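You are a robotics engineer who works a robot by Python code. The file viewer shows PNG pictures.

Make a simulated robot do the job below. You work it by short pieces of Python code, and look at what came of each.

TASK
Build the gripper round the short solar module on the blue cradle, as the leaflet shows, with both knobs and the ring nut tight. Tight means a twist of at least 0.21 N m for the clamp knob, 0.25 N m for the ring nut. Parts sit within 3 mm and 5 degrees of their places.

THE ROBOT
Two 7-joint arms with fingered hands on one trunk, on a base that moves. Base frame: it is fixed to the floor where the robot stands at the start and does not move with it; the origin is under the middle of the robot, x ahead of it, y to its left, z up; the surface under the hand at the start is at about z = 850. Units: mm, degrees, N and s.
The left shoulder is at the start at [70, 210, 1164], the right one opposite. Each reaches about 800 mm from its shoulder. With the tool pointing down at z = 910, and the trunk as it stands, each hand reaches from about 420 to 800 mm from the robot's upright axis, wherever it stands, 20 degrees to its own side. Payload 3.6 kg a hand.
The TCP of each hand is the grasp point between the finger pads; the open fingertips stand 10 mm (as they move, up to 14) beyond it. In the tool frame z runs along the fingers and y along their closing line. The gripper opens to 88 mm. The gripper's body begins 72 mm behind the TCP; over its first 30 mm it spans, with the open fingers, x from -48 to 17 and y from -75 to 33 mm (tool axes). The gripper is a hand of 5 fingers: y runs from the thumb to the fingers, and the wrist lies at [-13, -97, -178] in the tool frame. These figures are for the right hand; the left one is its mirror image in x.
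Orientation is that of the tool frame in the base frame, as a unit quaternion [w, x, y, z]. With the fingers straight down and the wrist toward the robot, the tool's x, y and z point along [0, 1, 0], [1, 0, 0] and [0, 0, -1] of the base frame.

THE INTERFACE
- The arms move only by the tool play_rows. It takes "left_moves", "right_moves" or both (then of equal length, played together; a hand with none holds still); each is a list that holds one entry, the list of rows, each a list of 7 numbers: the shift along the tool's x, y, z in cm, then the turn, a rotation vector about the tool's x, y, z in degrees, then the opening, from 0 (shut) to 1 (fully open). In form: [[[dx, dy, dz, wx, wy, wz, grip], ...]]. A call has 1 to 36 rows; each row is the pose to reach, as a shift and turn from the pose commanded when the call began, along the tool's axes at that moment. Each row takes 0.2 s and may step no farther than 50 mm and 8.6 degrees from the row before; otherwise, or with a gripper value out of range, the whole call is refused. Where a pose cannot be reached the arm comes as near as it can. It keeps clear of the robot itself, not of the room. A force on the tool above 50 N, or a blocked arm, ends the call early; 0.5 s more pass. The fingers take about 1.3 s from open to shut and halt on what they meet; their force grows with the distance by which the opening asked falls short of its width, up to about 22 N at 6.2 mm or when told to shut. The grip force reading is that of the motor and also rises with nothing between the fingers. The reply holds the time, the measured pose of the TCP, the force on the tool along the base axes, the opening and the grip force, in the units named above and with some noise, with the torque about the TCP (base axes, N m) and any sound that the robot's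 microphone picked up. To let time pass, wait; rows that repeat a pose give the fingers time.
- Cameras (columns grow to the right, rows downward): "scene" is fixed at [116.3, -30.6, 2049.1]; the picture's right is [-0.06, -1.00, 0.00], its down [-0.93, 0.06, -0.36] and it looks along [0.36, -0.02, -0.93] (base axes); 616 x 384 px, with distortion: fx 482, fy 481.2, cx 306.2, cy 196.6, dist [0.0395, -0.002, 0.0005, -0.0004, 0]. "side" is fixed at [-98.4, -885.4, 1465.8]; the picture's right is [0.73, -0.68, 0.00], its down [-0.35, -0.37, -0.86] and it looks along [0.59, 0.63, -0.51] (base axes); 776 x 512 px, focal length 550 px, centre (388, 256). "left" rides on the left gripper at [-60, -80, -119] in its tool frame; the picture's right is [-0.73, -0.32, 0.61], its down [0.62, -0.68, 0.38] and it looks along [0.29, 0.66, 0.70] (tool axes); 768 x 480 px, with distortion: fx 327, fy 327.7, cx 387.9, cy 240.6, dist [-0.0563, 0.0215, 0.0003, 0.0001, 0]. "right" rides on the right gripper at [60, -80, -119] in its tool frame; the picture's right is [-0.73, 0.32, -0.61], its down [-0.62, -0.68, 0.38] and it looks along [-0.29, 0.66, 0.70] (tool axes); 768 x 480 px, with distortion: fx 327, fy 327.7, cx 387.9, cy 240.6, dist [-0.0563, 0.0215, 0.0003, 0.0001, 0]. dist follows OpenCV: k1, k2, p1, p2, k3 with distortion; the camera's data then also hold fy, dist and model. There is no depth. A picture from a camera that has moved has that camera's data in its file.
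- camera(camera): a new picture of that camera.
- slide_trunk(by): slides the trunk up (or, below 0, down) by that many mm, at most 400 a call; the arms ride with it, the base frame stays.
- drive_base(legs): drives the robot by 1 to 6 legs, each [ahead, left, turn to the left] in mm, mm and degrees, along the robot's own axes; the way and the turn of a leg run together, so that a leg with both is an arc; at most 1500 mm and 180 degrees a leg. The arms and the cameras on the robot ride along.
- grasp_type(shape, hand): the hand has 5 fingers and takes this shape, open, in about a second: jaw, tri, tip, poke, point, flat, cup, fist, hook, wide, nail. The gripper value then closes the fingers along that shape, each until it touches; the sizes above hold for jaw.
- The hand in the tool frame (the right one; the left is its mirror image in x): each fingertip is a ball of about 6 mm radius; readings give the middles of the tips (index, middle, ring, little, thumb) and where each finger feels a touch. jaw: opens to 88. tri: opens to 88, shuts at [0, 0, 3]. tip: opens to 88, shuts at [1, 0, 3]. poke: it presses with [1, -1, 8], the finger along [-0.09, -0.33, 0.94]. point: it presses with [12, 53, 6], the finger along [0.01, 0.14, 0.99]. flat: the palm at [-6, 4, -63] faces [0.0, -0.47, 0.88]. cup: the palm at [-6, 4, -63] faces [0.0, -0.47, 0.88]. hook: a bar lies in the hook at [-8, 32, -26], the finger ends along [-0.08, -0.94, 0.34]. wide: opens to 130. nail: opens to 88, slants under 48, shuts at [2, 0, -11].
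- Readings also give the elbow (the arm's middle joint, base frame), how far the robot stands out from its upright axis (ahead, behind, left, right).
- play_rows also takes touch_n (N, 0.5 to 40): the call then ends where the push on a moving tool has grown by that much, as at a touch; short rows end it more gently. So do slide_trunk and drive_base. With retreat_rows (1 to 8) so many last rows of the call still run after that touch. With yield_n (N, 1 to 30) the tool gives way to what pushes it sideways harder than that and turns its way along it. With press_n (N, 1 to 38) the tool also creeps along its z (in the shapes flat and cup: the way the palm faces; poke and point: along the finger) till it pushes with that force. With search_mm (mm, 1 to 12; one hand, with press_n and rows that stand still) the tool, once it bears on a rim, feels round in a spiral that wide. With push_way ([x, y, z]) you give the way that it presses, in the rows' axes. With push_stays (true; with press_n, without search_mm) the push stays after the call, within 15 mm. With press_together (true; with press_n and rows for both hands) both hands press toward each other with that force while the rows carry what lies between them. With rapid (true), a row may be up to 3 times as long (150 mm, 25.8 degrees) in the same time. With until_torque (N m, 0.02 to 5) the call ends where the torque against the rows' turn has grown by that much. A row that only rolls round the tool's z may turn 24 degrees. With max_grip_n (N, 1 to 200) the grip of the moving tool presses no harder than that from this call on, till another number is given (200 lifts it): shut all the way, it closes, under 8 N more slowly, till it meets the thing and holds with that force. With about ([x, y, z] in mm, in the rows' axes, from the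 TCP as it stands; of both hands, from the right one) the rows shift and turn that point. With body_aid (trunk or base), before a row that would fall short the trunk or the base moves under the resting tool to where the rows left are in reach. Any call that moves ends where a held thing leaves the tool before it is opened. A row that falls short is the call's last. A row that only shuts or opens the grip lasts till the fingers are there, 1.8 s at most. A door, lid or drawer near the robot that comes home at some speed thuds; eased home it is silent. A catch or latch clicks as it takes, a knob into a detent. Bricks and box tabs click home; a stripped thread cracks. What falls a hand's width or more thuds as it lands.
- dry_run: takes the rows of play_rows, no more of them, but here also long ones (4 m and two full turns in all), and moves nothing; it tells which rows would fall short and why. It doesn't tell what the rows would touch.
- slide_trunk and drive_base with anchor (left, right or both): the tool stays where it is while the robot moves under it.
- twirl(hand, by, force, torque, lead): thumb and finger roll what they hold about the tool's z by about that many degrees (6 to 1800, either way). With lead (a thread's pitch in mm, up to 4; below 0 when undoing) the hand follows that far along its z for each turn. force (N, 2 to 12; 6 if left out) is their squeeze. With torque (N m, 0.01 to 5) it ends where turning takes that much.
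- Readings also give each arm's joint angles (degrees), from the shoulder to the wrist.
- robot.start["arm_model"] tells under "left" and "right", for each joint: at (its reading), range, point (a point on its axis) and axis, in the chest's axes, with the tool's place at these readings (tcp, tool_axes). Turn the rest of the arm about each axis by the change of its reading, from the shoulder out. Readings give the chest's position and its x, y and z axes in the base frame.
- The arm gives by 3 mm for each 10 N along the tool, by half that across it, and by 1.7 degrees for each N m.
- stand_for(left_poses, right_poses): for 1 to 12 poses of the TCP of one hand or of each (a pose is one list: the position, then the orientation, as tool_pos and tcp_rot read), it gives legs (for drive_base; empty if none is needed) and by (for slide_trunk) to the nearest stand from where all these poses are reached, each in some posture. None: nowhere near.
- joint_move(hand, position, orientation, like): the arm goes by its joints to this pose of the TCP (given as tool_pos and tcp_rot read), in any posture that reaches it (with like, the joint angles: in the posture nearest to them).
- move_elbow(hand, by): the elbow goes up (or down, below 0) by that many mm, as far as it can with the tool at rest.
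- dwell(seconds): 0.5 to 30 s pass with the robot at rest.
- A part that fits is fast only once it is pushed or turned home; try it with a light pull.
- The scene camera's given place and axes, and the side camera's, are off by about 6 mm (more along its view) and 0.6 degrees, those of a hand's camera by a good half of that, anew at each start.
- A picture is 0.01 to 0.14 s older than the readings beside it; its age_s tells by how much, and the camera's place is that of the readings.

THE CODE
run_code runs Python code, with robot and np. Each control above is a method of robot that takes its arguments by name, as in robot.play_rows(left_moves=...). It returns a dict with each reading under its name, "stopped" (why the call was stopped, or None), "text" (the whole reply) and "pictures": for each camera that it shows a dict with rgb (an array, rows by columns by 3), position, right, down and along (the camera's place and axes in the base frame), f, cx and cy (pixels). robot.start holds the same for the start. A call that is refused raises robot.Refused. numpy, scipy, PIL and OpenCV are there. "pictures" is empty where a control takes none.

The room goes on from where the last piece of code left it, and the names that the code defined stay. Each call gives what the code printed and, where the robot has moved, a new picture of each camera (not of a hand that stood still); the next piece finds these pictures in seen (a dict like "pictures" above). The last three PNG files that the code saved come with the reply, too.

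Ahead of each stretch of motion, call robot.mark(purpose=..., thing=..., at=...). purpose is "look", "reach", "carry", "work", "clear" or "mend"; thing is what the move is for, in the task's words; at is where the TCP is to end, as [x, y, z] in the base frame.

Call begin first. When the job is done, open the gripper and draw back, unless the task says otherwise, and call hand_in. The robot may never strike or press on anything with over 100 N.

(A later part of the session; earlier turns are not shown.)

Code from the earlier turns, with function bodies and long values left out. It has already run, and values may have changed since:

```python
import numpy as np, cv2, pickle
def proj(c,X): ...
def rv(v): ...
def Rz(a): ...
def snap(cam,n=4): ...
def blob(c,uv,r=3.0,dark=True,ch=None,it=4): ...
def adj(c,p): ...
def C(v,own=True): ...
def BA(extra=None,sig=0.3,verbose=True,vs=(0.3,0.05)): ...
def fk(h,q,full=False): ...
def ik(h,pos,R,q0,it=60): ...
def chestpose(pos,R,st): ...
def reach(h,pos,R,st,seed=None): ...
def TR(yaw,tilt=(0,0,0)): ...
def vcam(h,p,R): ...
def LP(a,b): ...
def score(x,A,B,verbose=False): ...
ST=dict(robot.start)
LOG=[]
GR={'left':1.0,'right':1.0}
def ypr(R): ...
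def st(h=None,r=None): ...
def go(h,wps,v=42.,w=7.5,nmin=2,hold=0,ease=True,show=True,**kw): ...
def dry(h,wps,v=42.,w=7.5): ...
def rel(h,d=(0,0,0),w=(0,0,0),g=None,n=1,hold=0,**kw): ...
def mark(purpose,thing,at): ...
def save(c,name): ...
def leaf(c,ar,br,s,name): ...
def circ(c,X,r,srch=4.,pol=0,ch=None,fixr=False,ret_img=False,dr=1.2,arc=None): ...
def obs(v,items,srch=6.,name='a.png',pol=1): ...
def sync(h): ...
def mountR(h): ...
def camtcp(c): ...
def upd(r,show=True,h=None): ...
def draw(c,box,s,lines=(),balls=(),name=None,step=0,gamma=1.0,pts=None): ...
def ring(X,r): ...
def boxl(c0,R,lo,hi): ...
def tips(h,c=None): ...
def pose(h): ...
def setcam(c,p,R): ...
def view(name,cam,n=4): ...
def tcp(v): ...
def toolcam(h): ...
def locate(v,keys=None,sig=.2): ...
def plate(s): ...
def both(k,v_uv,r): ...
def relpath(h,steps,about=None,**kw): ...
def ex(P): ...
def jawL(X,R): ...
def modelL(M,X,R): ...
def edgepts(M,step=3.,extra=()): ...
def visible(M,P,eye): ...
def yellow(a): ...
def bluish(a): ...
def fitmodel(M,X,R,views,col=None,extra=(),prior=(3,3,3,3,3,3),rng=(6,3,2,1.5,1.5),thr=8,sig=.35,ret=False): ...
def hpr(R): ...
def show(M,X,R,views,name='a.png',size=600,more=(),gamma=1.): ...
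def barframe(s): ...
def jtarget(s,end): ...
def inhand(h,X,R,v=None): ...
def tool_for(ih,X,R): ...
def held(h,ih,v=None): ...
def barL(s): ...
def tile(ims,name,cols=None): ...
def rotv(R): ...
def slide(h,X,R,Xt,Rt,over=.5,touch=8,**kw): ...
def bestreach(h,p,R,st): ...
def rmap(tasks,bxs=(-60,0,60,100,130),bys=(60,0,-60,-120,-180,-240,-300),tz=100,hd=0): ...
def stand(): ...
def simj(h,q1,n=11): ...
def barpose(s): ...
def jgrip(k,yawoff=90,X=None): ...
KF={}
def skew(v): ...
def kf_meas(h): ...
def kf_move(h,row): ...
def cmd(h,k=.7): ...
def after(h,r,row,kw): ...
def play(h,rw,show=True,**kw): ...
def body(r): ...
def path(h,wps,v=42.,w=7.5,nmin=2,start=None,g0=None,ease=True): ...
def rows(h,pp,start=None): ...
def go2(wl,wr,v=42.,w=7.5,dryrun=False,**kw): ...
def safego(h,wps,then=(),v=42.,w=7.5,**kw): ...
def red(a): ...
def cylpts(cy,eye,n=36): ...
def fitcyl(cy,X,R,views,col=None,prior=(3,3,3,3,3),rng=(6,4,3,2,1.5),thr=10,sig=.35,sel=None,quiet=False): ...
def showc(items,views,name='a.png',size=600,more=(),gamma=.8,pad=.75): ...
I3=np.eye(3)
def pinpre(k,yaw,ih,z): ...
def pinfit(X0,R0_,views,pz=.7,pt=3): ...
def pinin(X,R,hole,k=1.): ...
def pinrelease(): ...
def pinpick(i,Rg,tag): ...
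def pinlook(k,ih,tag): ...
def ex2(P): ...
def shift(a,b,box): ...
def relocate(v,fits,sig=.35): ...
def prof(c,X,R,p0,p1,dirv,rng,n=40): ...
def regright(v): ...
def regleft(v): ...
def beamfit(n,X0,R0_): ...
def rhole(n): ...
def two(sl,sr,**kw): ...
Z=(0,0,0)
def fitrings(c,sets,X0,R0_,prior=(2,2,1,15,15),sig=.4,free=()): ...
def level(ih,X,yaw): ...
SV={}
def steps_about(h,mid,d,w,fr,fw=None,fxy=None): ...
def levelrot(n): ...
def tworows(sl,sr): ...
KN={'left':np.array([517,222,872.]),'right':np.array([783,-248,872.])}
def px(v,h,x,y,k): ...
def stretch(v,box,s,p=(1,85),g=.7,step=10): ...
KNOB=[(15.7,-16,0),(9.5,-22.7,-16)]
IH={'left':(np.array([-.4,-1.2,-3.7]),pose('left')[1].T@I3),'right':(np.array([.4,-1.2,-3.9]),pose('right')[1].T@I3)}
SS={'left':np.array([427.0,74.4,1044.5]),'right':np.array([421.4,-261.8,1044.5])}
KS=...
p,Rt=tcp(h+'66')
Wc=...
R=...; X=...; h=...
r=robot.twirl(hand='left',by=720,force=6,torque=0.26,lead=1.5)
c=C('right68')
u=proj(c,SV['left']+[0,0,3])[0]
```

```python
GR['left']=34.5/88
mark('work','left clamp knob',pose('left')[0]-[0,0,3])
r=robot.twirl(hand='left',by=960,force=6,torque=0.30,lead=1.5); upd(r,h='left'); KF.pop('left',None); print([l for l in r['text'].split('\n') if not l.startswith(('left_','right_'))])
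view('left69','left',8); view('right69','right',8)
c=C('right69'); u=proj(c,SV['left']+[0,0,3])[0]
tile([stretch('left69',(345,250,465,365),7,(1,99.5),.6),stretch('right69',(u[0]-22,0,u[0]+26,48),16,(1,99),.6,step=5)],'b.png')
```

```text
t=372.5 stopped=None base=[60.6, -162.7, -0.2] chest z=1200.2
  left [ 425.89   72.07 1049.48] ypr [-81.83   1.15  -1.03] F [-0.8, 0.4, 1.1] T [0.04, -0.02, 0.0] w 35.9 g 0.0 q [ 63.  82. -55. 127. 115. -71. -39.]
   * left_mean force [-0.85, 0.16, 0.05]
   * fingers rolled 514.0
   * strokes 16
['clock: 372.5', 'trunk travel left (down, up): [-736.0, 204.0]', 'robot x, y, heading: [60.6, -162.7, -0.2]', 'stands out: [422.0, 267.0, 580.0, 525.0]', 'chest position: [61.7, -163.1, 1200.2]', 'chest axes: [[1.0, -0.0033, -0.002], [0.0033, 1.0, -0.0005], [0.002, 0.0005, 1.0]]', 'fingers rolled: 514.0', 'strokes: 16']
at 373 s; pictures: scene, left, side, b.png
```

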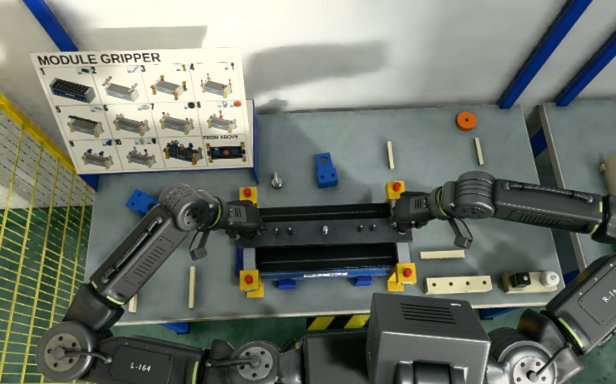

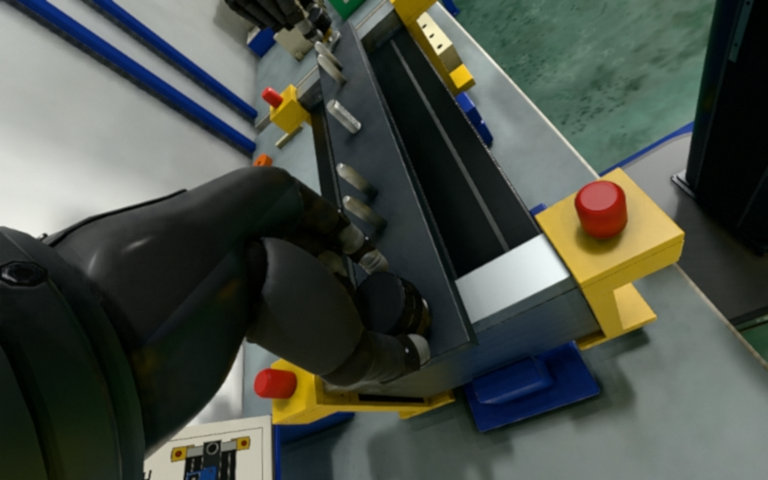

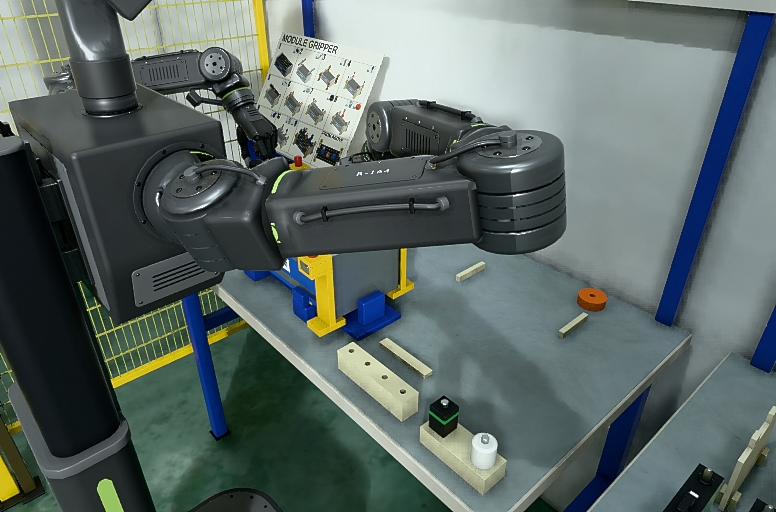

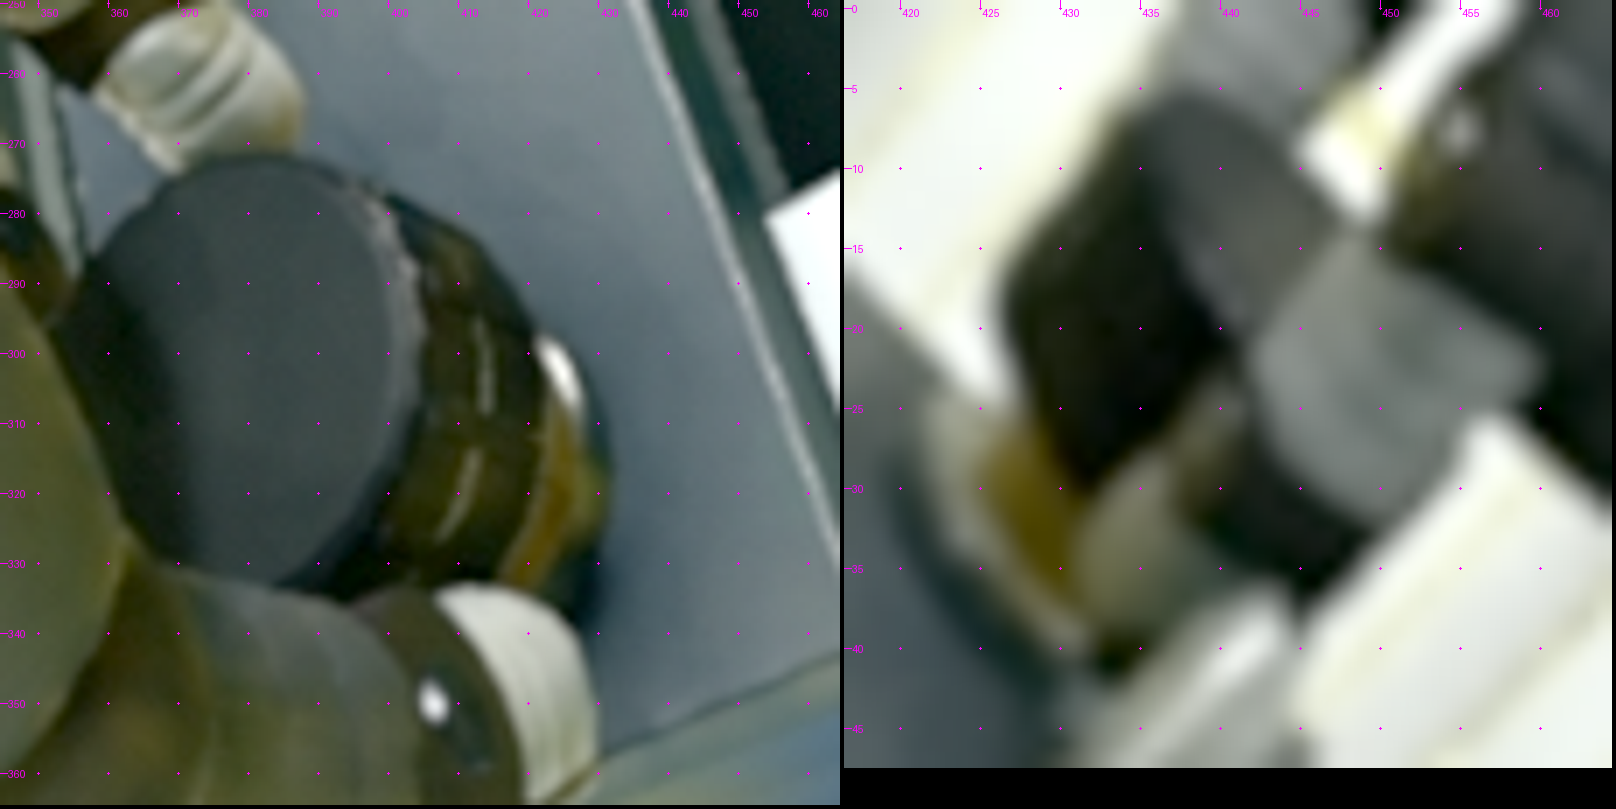

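```python
print(r['text']); print({k:v for k,v in r.items() if k not in('text','pictures') and not k.startswith(('right_','left_'))})
```

```text
clock: 372.5
left_tool_pos: [425.7, 72.1, 1049.6]
left_tcp_rot: [-0.009, 0.997, 0.071, -0.01]
left_ft_force: [-0.8, 0.4, 1.1]
left_mean force: [-0.85, 0.16, 0.05]
left_wrist_torque: [0.04, -0.02, 0.0]
left_width: 35.9
left_grasp_force: 0.0
left_shape: tip
left_fingertips: [[-0.1, 24.4, 3.4], [8.6, -3.1, -40.1], [20.6, -5.0, -47.4], [29.2, -7.4, -52.3], [0.3, -24.9, 2.9]]
left_joint angles: [62.9, 81.8, -55.0, 126.9, 114.8, -70.8, -39.4]
left_elbow: [198.5, 343.4, 1186.3]
right_tool_pos: [420.9, -260.5, 1054.0]
right_tcp_rot: [0.0, 0.105, 0.994, -0.014]
right_ft_force: [-0.6, 0.1, -0.2]
right_mean force: [0.17, 0.16, 0.52]
right_wrist_torque: [0.03, 0.01, -0.03]
right_width: 26.9
right_grasp_force: 8.8
right_shape: tip
right_fingertips: [[-0.3, 17.9, 3.1], [-7.6, -1.8, -49.2], [-20.8, -4.4, -54.0], [-31.6, -5.4, -59.1], [0.1, -19.0, 2.0]]
right_touch: [[0.2, 14.8, 2.5], -, -, -, [-1.6, -15.0, 0.6]]
right_joint angles: [111.2, 59.0, -105.8, 134.4, 102.7, -49.1, -6.0]
right_elbow: [301.6, -624.8, 1258.8]
trunk travel left (down, up): [-736.0, 204.0]
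robot x, y, heading: [60.6, -162.7, -0.2]
stands out: [422.0, 267.0, 580.0, 525.0]
chest position: [61.7, -163.1, 1200.2]
chest axes: [[1.0, -0.0033, -0.002], [0.0033, 1.0, -0.0005], [0.002, 0.0005, 1.0]]
fingers rolled: 514.0
strokes: 16
{'stopped': None, 'clock': 372.5, 'trunk travel left (down, up)': [-736.0, 204.0], 'robot x, y, heading': [60.6, -162.7, -0.2], 'stands out': [422.0, 267.0, 580.0, 525.0], 'chest position': [61.7, -163.1, 1200.2], 'chest axes': [[1.0, -0.0033, -0.002], [0.0033, 1.0, -0.0005], [0.002, 0.0005, 1.0]], 'fingers rolled': 514.0, 'strokes': 16}
at 373 s; pictures: none, as the robot has not moved
```

```python
h='left'
KS=[(15.2,-.6,[(381,271.3),(370,274.5),(361,281.5),(404.8,296),(404,308),(399,320),(391,329.5),(399,279),(392,273.5)]),
(15.4,-8,[(413,295),(414,308),(412,315),(408,327)]),(15.4,-15.5,[(420,296),(422.3,308),(421,319),(416,331)])]
X,R=fitrings(C('left69'),KS,np.array([427,74.6,1054.3]),I3,prior=(3,3,.7,.3,.3)); p,Rt=tcp('left69'); print(h,'in tool',Rt.T@(X-p),Rt.T@R[:,2]); KN['left']=X
tile(showc([(KNOB,X,I3),([(13,-4,0)],np.r_[X[:2],1031.6],I3)],['left69','right69'],None,gamma=.6,pad=.6),'a.png')
for y0,y1 in((-55,-85),(-62,-95)):
    p0,R0_=pose(h); print(y0,y1,bestreach(h,p0,TR(y0),stand())[0],bestreach(h,p0,TR(y1),stand())[0])
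```

```text
rings [ 428.8    73.68 1055.76] normal [-0.  0.  1.] dr 0.0 sd [0.49 0.66 1.11 0.3  0.38 0.5 ] rms px 0.45415153127633645
left in tool [ 2.99 -1.31 -6.31] [-0.02 -0.02 -1.  ]
-55 -85 7.188148594329874 12.292961429893253
-62 -95 9.751609572434745 9.16064491516471
at 373 s; pictures: a.png
```

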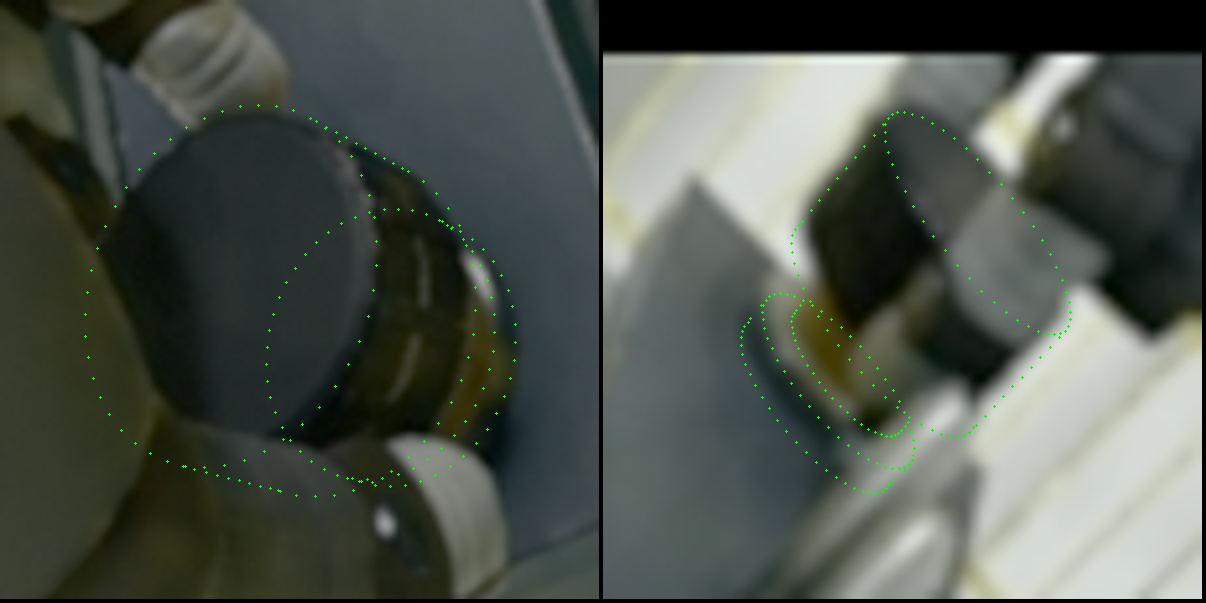

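```python
h='left'; p,Rt=pose(h); GR[h]=.43
kx=p+Rt@np.array([2.6,-1.2,-6.]); Rn=TR(-68); pn=kx-Rn@np.array([.3,-1.2,-4.8])
mark('reach','left clamp knob',pn)
go(h,[(pn,Rn,.43)],w=6,max_grip_n=200)
r=rel(h,g=0.,hold=2); print(np.array(ST[h+'_fingertips'])[[0,4]])
view('left70','left',6)
tile([stretch('left70',(345,250,465,365),7,(1,99.5),.6)],'a.png')
```

```text
t=373.8 stopped=None base=[60.6, -162.7, -0.2] chest z=1200.2
  left [ 429.14   73.44 1050.27] ypr [-68.34  -0.09   0.2 ] F [0.3, 0.0, 0.2] T [0.0, -0.02, -0.01] w 36.8 g 0.1 q [ 62.  86. -55. 132. 109. -62. -26.]
   * left joints allow a turn about the tool's z of [30.0, -30.0]
  track err left [ 0.55  1.14 -0.38 -0.01 -0.22 -0.34]
t=375.5 stopped=None base=[60.6, -162.7, -0.2] chest z=1200.2
  left [ 428.93   72.78 1049.57] ypr [-68.29  -0.12   0.16] F [-0.1, -0.6, 0.6] T [0.05, 0.02, -0.01] w 20.1 g 21.6 q [ 62.  87. -55. 132. 109. -62. -26.]
   * left_mean force [0.44, 0.25, 0.06]
   * left_touch [[0.4, 13.2, 3.2], None, None, None, [0.0, -16.8, 1.6]]
   * left joints allow a turn about the tool's z of [30.0, -30.0]
  track err left [ 0.06 -0.1  -0.89 -0.04 -0.08 -0.11]
[[  0.1  15.7   3. ]
 [ -0.1 -20.9   2.7]]
at 376 s; pictures: scene, left, side, a.png
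```

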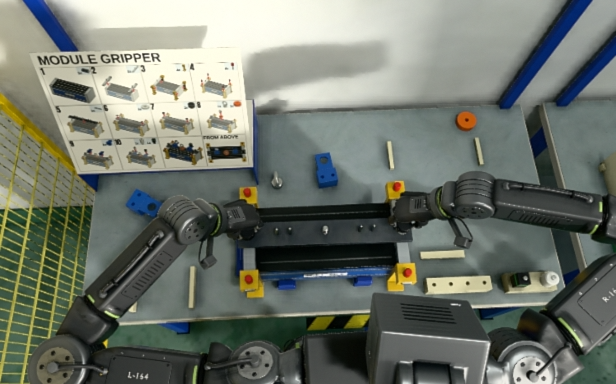

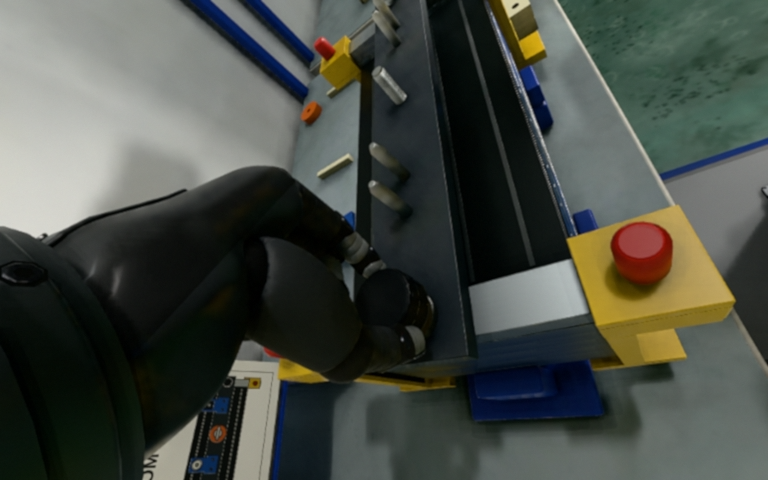

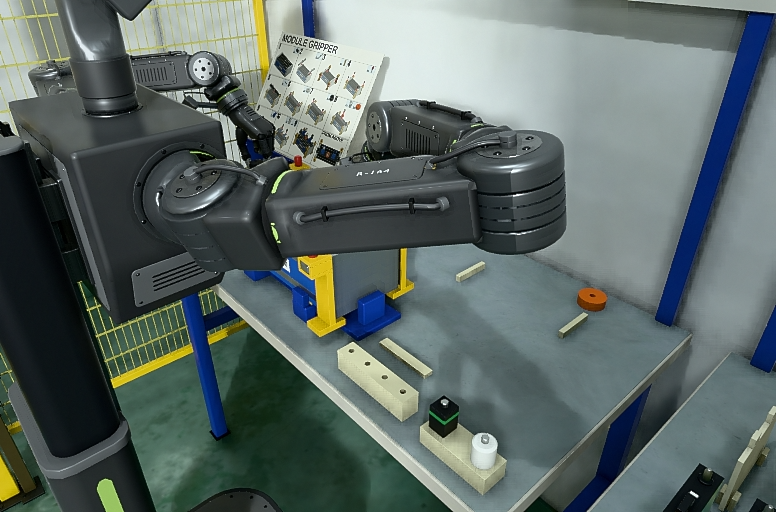

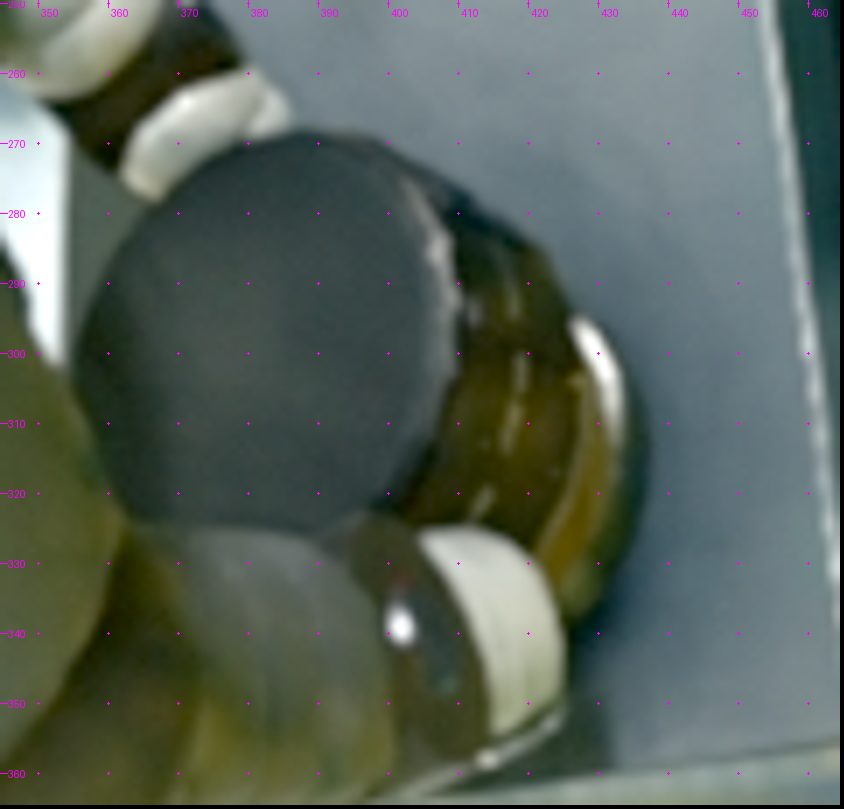

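```python
mark('work','left clamp knob',pose('left')[0])
rw=[[0,0,0,0,0,1.5*k,0.] for k in range(1,19)]
r=play('left',rw,until_torque=0.30,about=[0.2,-1.6,0]); print(np.array(ST['left_fingertips'])[[0,4]])
view('left71','left',6)
tile([stretch('left71',(345,250,465,365),7,(1,99.5),.6)],'a.png')
```

```text
t=383.0 stopped=stopped in row 18 (left hand): the torque grew by the amount asked; the commanded pose is now the measured one base=[60.6, -162.7, -0.2] chest z=1200.2
  left [ 427.73   72.92 1048.33] ypr [-93.31  -0.24  -0.05] F [-1.7, 1.1, -0.8] T [-0.06, -0.03, 0.24] w 20.0 g 21.6 q [ 62.  79. -53. 123. 119. -76. -52.]
   * left_touch [[-0.5, 14.3, 2.9], None, None, None, [0.6, -16.2, 0.8]]
   * left joints allow a turn about the tool's z of [10.0, -60.0]
   * stopped in row 18 (left hand) the torque grew by the amount asked; the commanded pose is now the measured one
[[  0.1  15.7   3. ]
 [ -1.5 -19.4   2.2]]
at 383 s; pictures: scene, left, side, a.png
```

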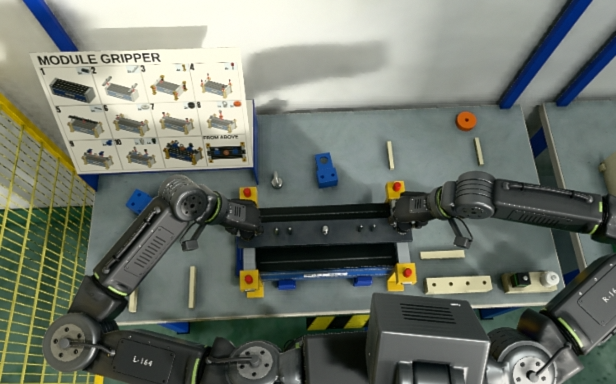

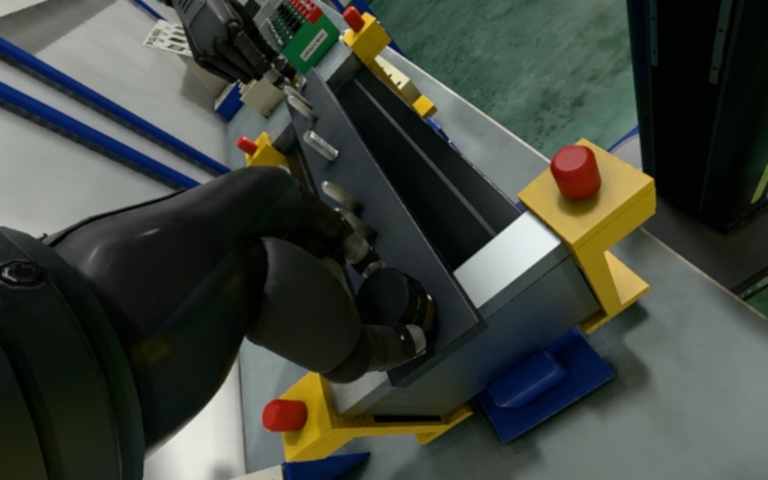

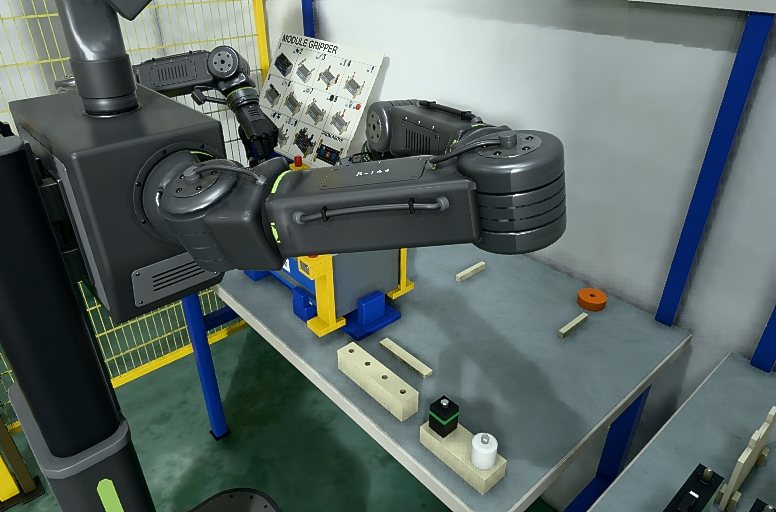

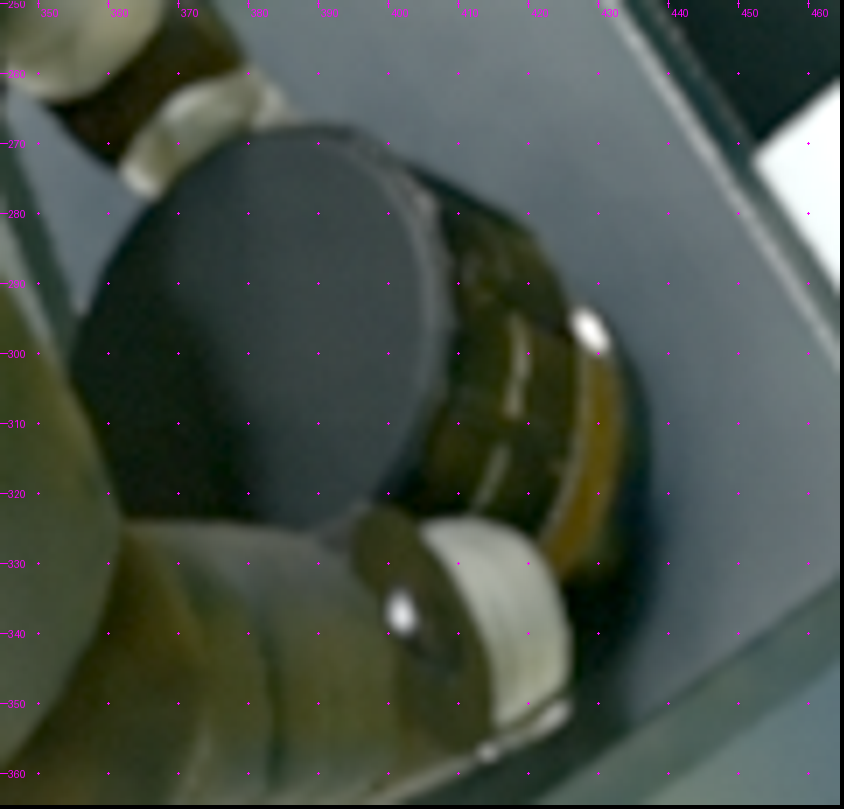

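```python
rw=[[0,0,0,0,0,1.*k,0.] for k in range(1,8)]
r=play('left',rw,until_torque=0.10,about=[0.2,-1.6,0]); print(np.array(ST['left_fingertips'])[[0,4]])
T=[]
for i in range(6):
    c=robot.camera(camera='left'); T.append(c.get('left_wrist_torque'))
print(T)
view('left72','left',6)
tile([stretch('left71',(345,250,465,365),7,(1,99.5),.6),stretch('left72',(345,250,465,365),7,(1,99.5),.6)],'a.png')
```

```text
t=385.4 stopped=stopped in row 7 (left hand): the torque grew by the amount asked; the commanded pose is now the measured one base=[60.6, -162.7, -0.2] chest z=1200.2
  left [ 428.03   72.35 1048.52] ypr [-97.88  -0.38  -0.27] F [-1.6, 2.2, -0.5] T [-0.06, -0.01, 0.32] w 20.0 g 22.2 q [ 62.  77. -53. 121. 120. -79. -55.]
   * left_touch [[0.3, 14.2, 3.3], None, None, None, [0.1, -16.9, 1.4]]
   * left joints allow a turn about the tool's z of [0.0, -60.0]
   * stopped in row 7 (left hand) the torque grew by the amount asked; the commanded pose is now the measured one
[[  0.1  15.7   3. ]
 [ -1.5 -19.4   2.2]]
[None, None, None, None, None, None]
at 385 s; pictures: scene, left, side, a.png
```

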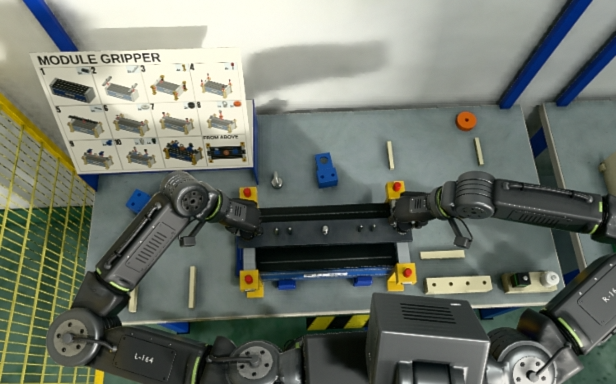

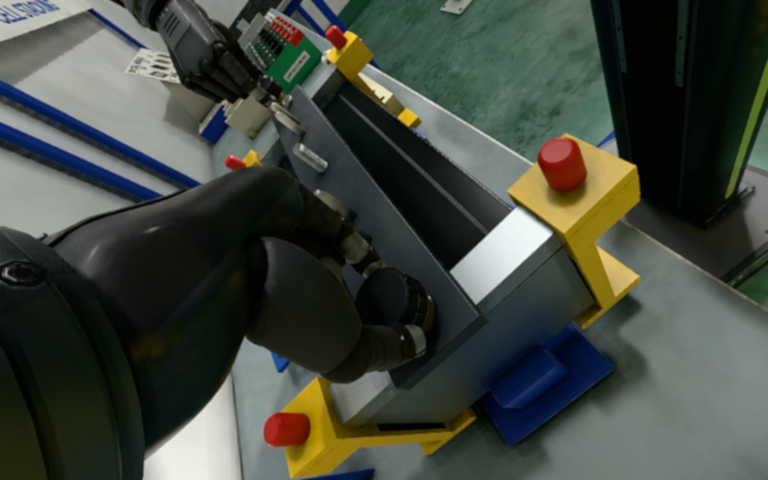

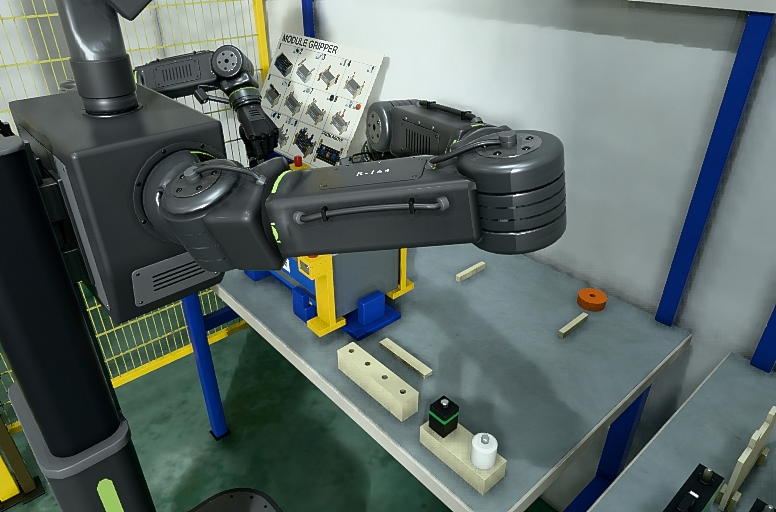

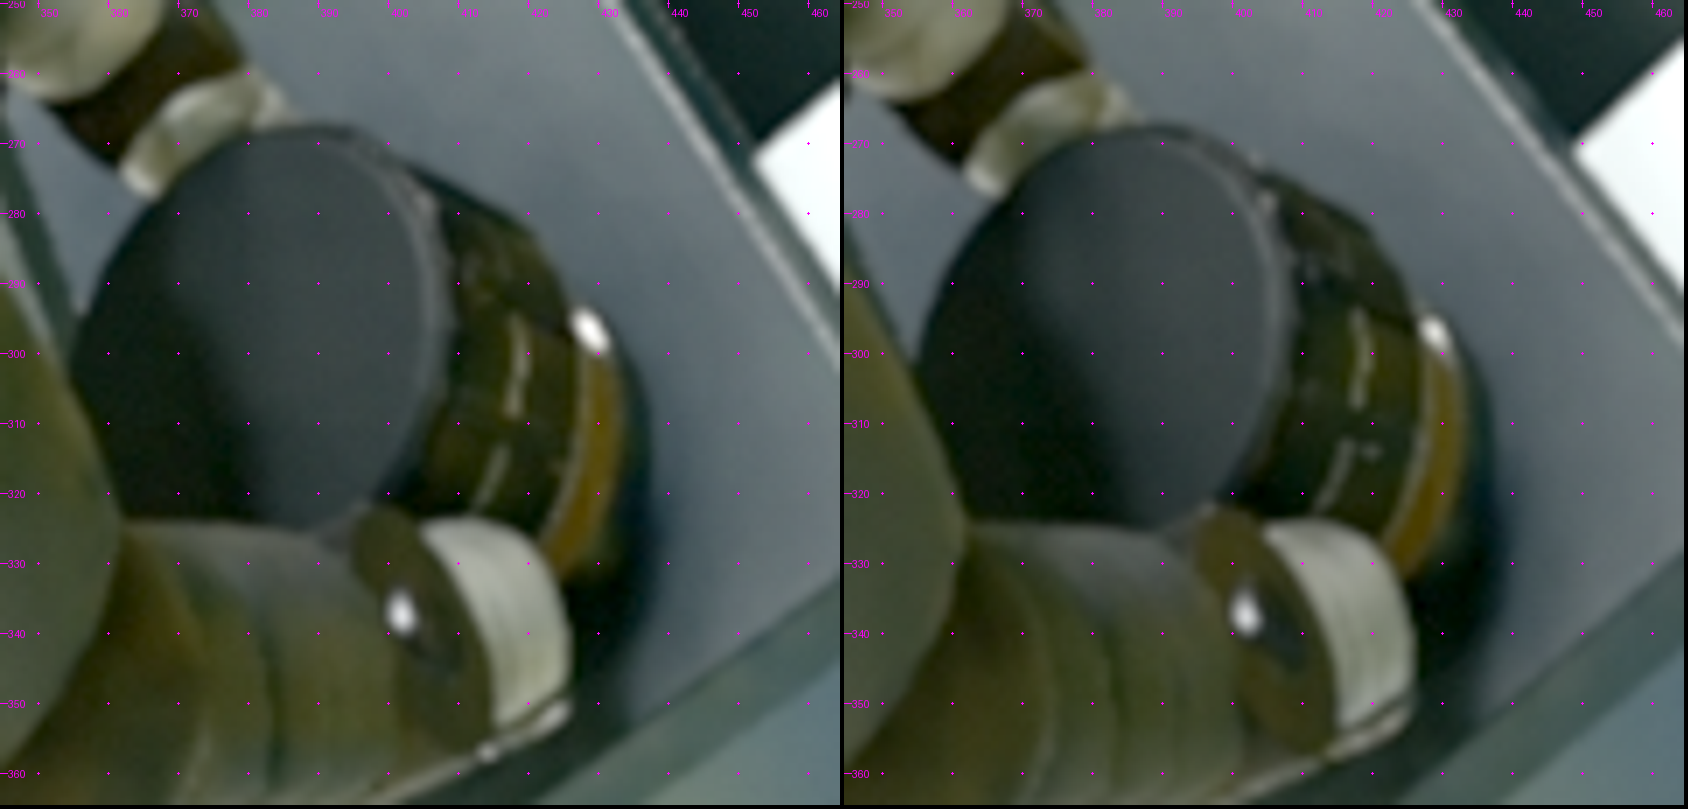

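```python
mark('clear','left clamp knob',pose('left')[0])
two([(Z,Z,.55)],[((0,0,.3),Z,0.)],max_grip_n=200)
mark('work','right clamp knob',pose('right')[0]-[0,0,4])
r=robot.twirl(hand='right',by=900,force=6,torque=0.30,lead=1.5); upd(r,h='right'); KF.pop('right',None); GR['right']=ST['right_width']/88
view('left73','left',8); view('right73','right',8)
c=C('left73'); u=proj(c,SV['right']+[0,0,3])[0]
tile([stretch('right73',(302,255,422,370),7,(1,99.5),.6),stretch('left73',(u[0]-24,u[1]-24,u[0]+24,u[1]+24),16,(1,99),.6,step=5)],'b.png')
```

```text
t=387.2 stopped=None base=[60.6, -162.7, -0.2] chest z=1200.5
  left [ 427.8    72.56 1049.11] ypr [-98.34  -0.23  -0.24] F [0.9, 1.3, -0.3] T [0.02, -0.03, 0.01] w 49.6 g 0.0 q [ 62.  77. -53. 121. 120. -80. -55.]
  right [ 421.76 -260.26 1054.73] ypr [77.84  1.64 -0.19] F [2.7, 0.2, -0.2] T [0.05, -0.01, -0.12] w 23.5 g 21.6 q [ 111.   59. -106.  135.  102.  -49.   -6.]
   * right_touch [[0.8, 15.5, 3.0], None, None, None, [-0.7, -15.5, 1.1]]
   * left joints allow a turn about the tool's z of [0.0, -60.0]
   * right joints allow a turn about the tool's z of [30.0, -140.0]
  track err left [-0.46  0.35  0.59  0.15 -0.05 -0.46]
  track err right [ 0.74  0.64 -0.13 -0.07 -0.01 -0.1 ]
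t=447.3 stopped=None base=[60.6, -162.7, -0.2] chest z=1200.9
  right [ 422.27 -260.49 1052.01] ypr [68.27  0.94 -0.1 ] F [0.0, 0.4, -0.1] T [0.02, -0.01, -0.03] w 34.1 g 0.1 q [ 147.   44. -147.  138.  111.  -21.   -1.]
   * right_mean force [0.24, 0.18, -0.13]
   * fingers rolled 572.0
   * strokes 8
at 447 s; pictures: scene, right, left, side, b.png
```

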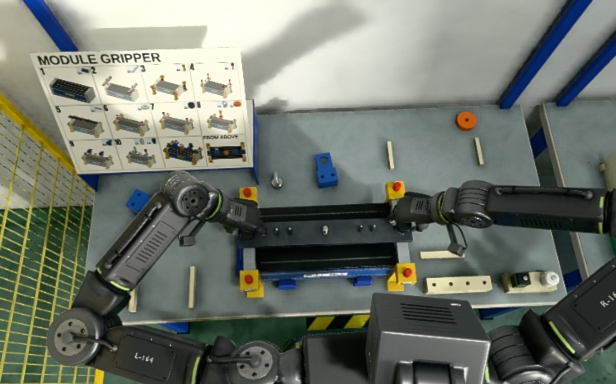

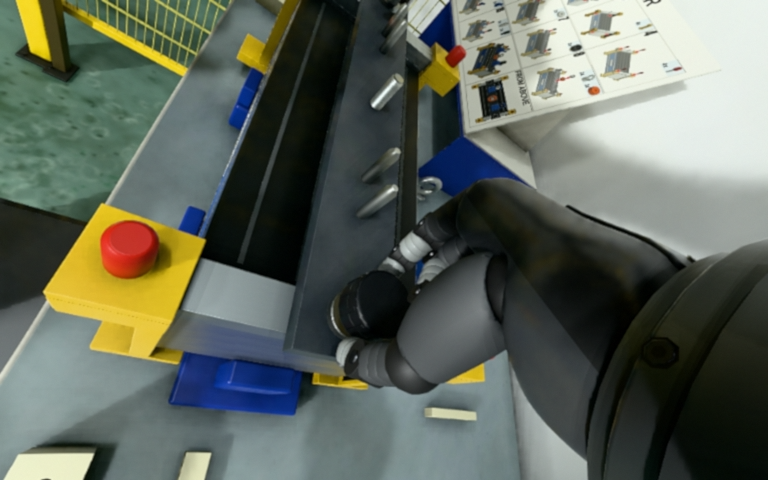

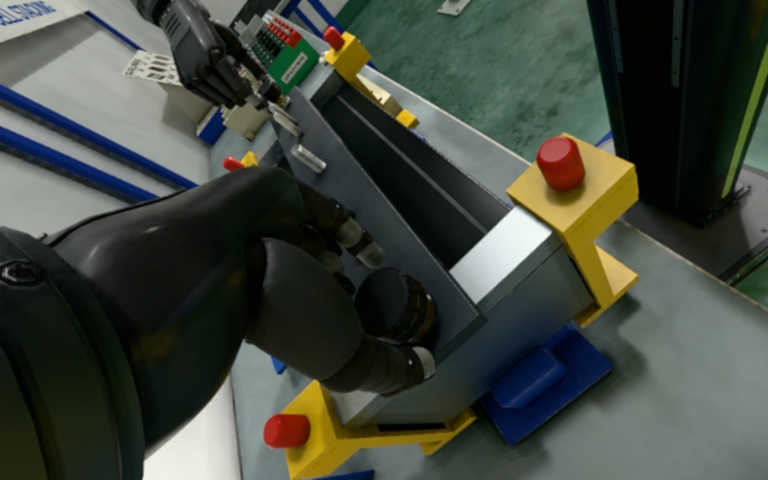

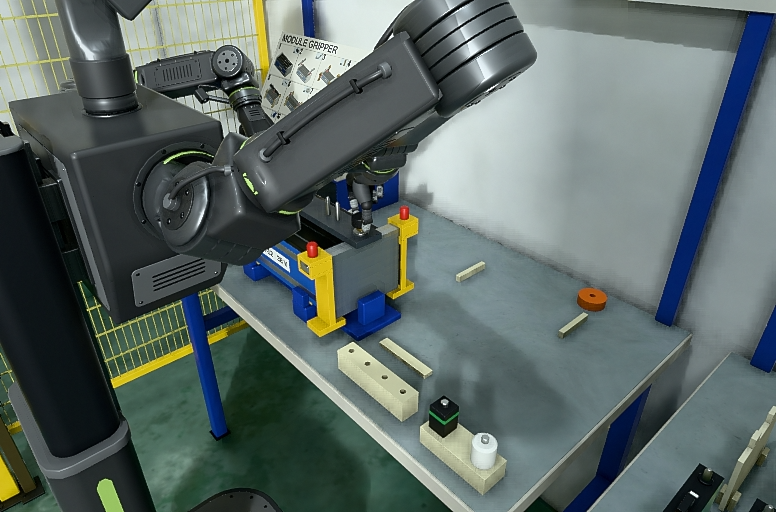

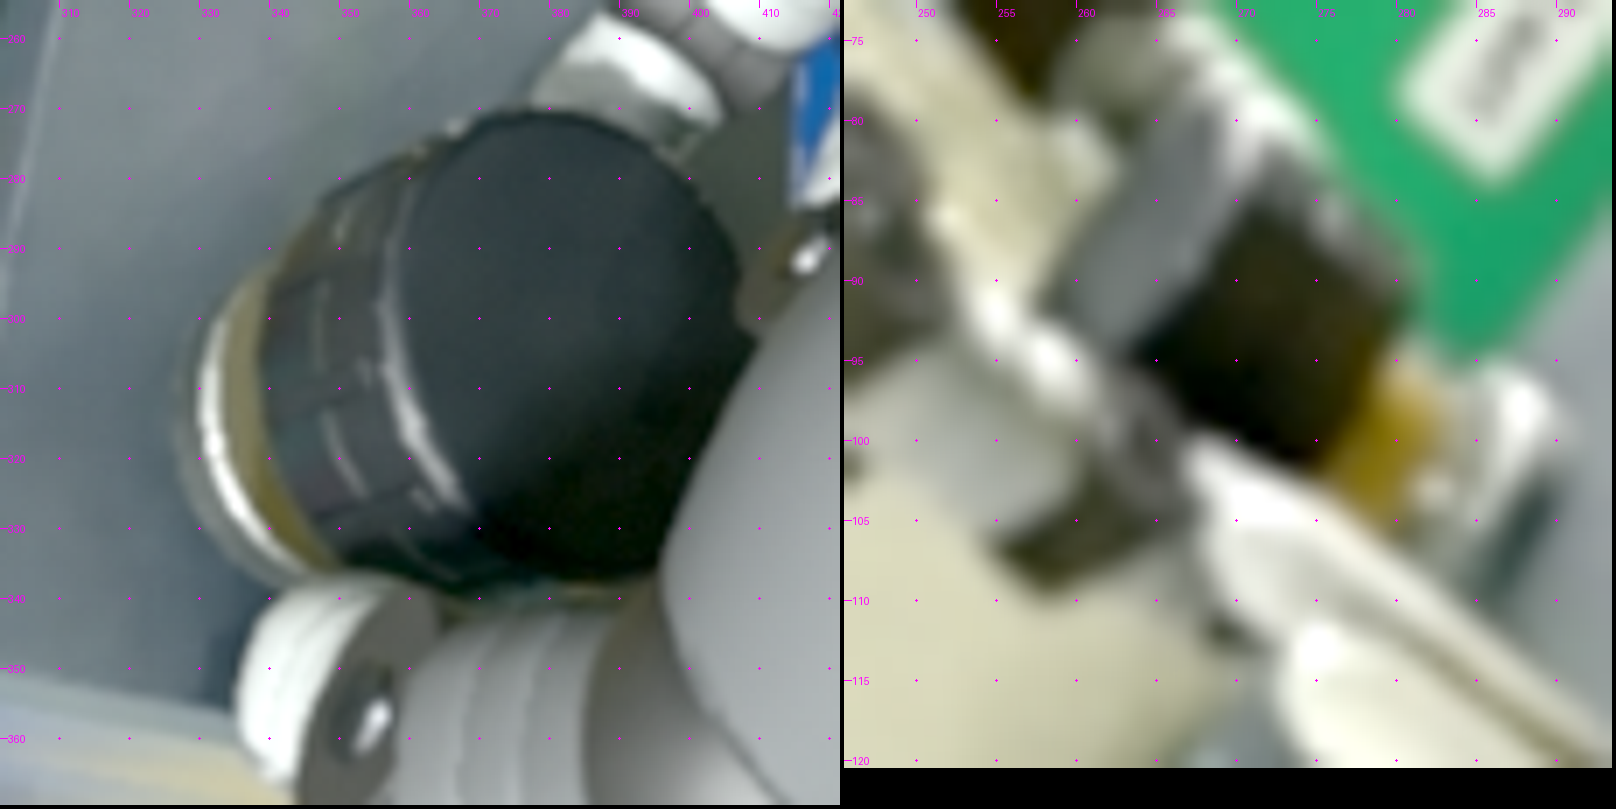

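```python
view('side73','side',8); view('right73','right',12)
tile([stretch('right67',(318,260,418,350),9,(1,99.5),.6),stretch('right73',(318,260,418,350),9,(1,99.5),.6)],'a.png')
u=proj(C('side73'),SV['right']+[0,0,3])[0]
it=[(KNOB,np.r_[SV['right'][:2],1031.6+22.7+6.3],I3),([(13,-4,0)],np.r_[SV['right'][:2],1031.6],I3)]
tile([stretch('side73',(u[0]-18,u[1]-18,u[0]+18,u[1]+18),18,(1,99),.6,step=5)]+showc(it,['side73','left73'],None,gamma=.6,pad=.6),'b.png')
print(LOG[-1])
```

```text
{'stopped': None, 'text': 'clock: 447.3\nleft_tool_pos: [426.5, 72.7, 1049.7]\nleft_tcp_rot: [0.002, 0.997, -0.073, -0.002]\nleft_ft_force: [0.1, -0.3, 0.2]\nleft_mean force: [-0.13, -0.09, 0.0]\nleft_wrist_torque: [0.02, 0.03, -0.03]\nleft_width: 49.6\nleft_grasp_force: 0.0\nleft_shape: tip\nleft_fingertips: [[0.8, 29.7, 4.5], [6.9, -2.7, -39.3], [20.9, -6.0, -47.1], [29.9, -7.1, -51.8], [-0.7, -30.8, 3.2]]\nleft_joint angles: [61.8, 76.6, -53.2, 121.2, 119.9, -79.7, -55.5]\nleft_elbow: [221.8, 339.2, 1170.2]\nright_tool_pos: [421.8, -260.4, 1051.7]\nright_tcp_rot: [-0.001, 0.189, 0.982, -0.008]\nright_ft_force: [0.0, 0.4, -0.1]\nright_mean force: [0.24, 0.18, -0.13]\nright_wrist_torque: [0.02, -0.01, -0.03]\nright_width: 34.1\nright_grasp_force: 0.1\nright_shape: tip\nright_fingertips: [[0.3, 23.4, 4.0], [-6.9, -2.9, -40.5], [-21.6, -5.6, -47.3], [-30.6, -6.4, -53.2], [-0.4, -24.3, 1.5]]\nright_joint angles: [146.7, 43.5, -146.9, 137.9, 111.2, -20.8, -0.7]\nright_elbow: [278.6, -573.0, 1381.7]\ntrunk travel left (down, up): [-736.0, 204.0]\nrobot x, y, heading: [60.6, -162.7, -0.2]\nstands out: [448.0, 267.0, 575.0, 484.0]\nchest position: [62.1, -162.2, 1200.9]\nchest axes: [[1.0, -0.0033, -0.002], [0.0033, 1.0, -0.0005], [0.002, 0.0005, 1.0]]\nfingers rolled: 572.0\nstrokes: 8', 'clock':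 447.3, 'left_tool_pos': [426.5, 72.7, 1049.7], 'left_tcp_rot': [0.002, 0.997, -0.073, -0.002], 'left_ft_force': [0.1, -0.3, 0.2], 'left_mean force': [-0.13, -0.09, 0.0], 'left_wrist_torque': [0.02, 0.03, -0.03], 'left_width': 49.6, 'left_grasp_force': 0.0, 'left_shape': 'tip', 'left_fingertips': [[0.8, 29.7, 4.5], [6.9, -2.7, -39.3], [20.9, -6.0, -47.1], [29.9, -7.1, -51.8], [-0.7, -30.8, 3.2]], 'left_joint angles': [61.8, 76.6, -53.2, 121.2, 119.9, -79.7, -55.5], 'left_elbow': [221.8, 339.2, 1170.2], 'right_tool_pos': [421.8, -260.4, 1051.7], 'right_tcp_rot': [-0.001, 0.189, 0.982, -0.008], 'right_ft_force': [0.0, 0.4, -0.1], 'right_mean force': [0.24, 0.18, -0.13], 'right_wrist_torque': [0.02, -0.01, -0.03], 'right_width': 34.1, 'right_grasp_force': 0.1, 'right_shape': 'tip', 'right_fingertips': [[0.3, 23.4, 4.0], [-6.9, -2.9, -40.5], [-21.6, -5.6, -47.3], [-30.6, -6.4, -53.2], [-0.4, -24.3, 1.5]], 'right_joint angles': [146.7, 43.5, -146.9, 137.9, 111.2, -20.8, -0.7], 'right_elbow': [278.6, -573.0, 1381.7], 'trunk travel left (down, up)': [-736.0, 204.0], 'robot x, y, heading': [60.6, -162.7, -0.2], 'stands out': [448.0, 267.0, 575.0, 484.0], 'chest position': [62.1, -162.2, 1200.9], 'chest axes': [[1.0, -0.0033, -0.002], [0.0033, 1.0, -0.0005], [0.002, 0.0005, 1.0]], 'fingers rolled': 572.0, 'strokes': 8}
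at 447 s; pictures: a.png, b.png
```

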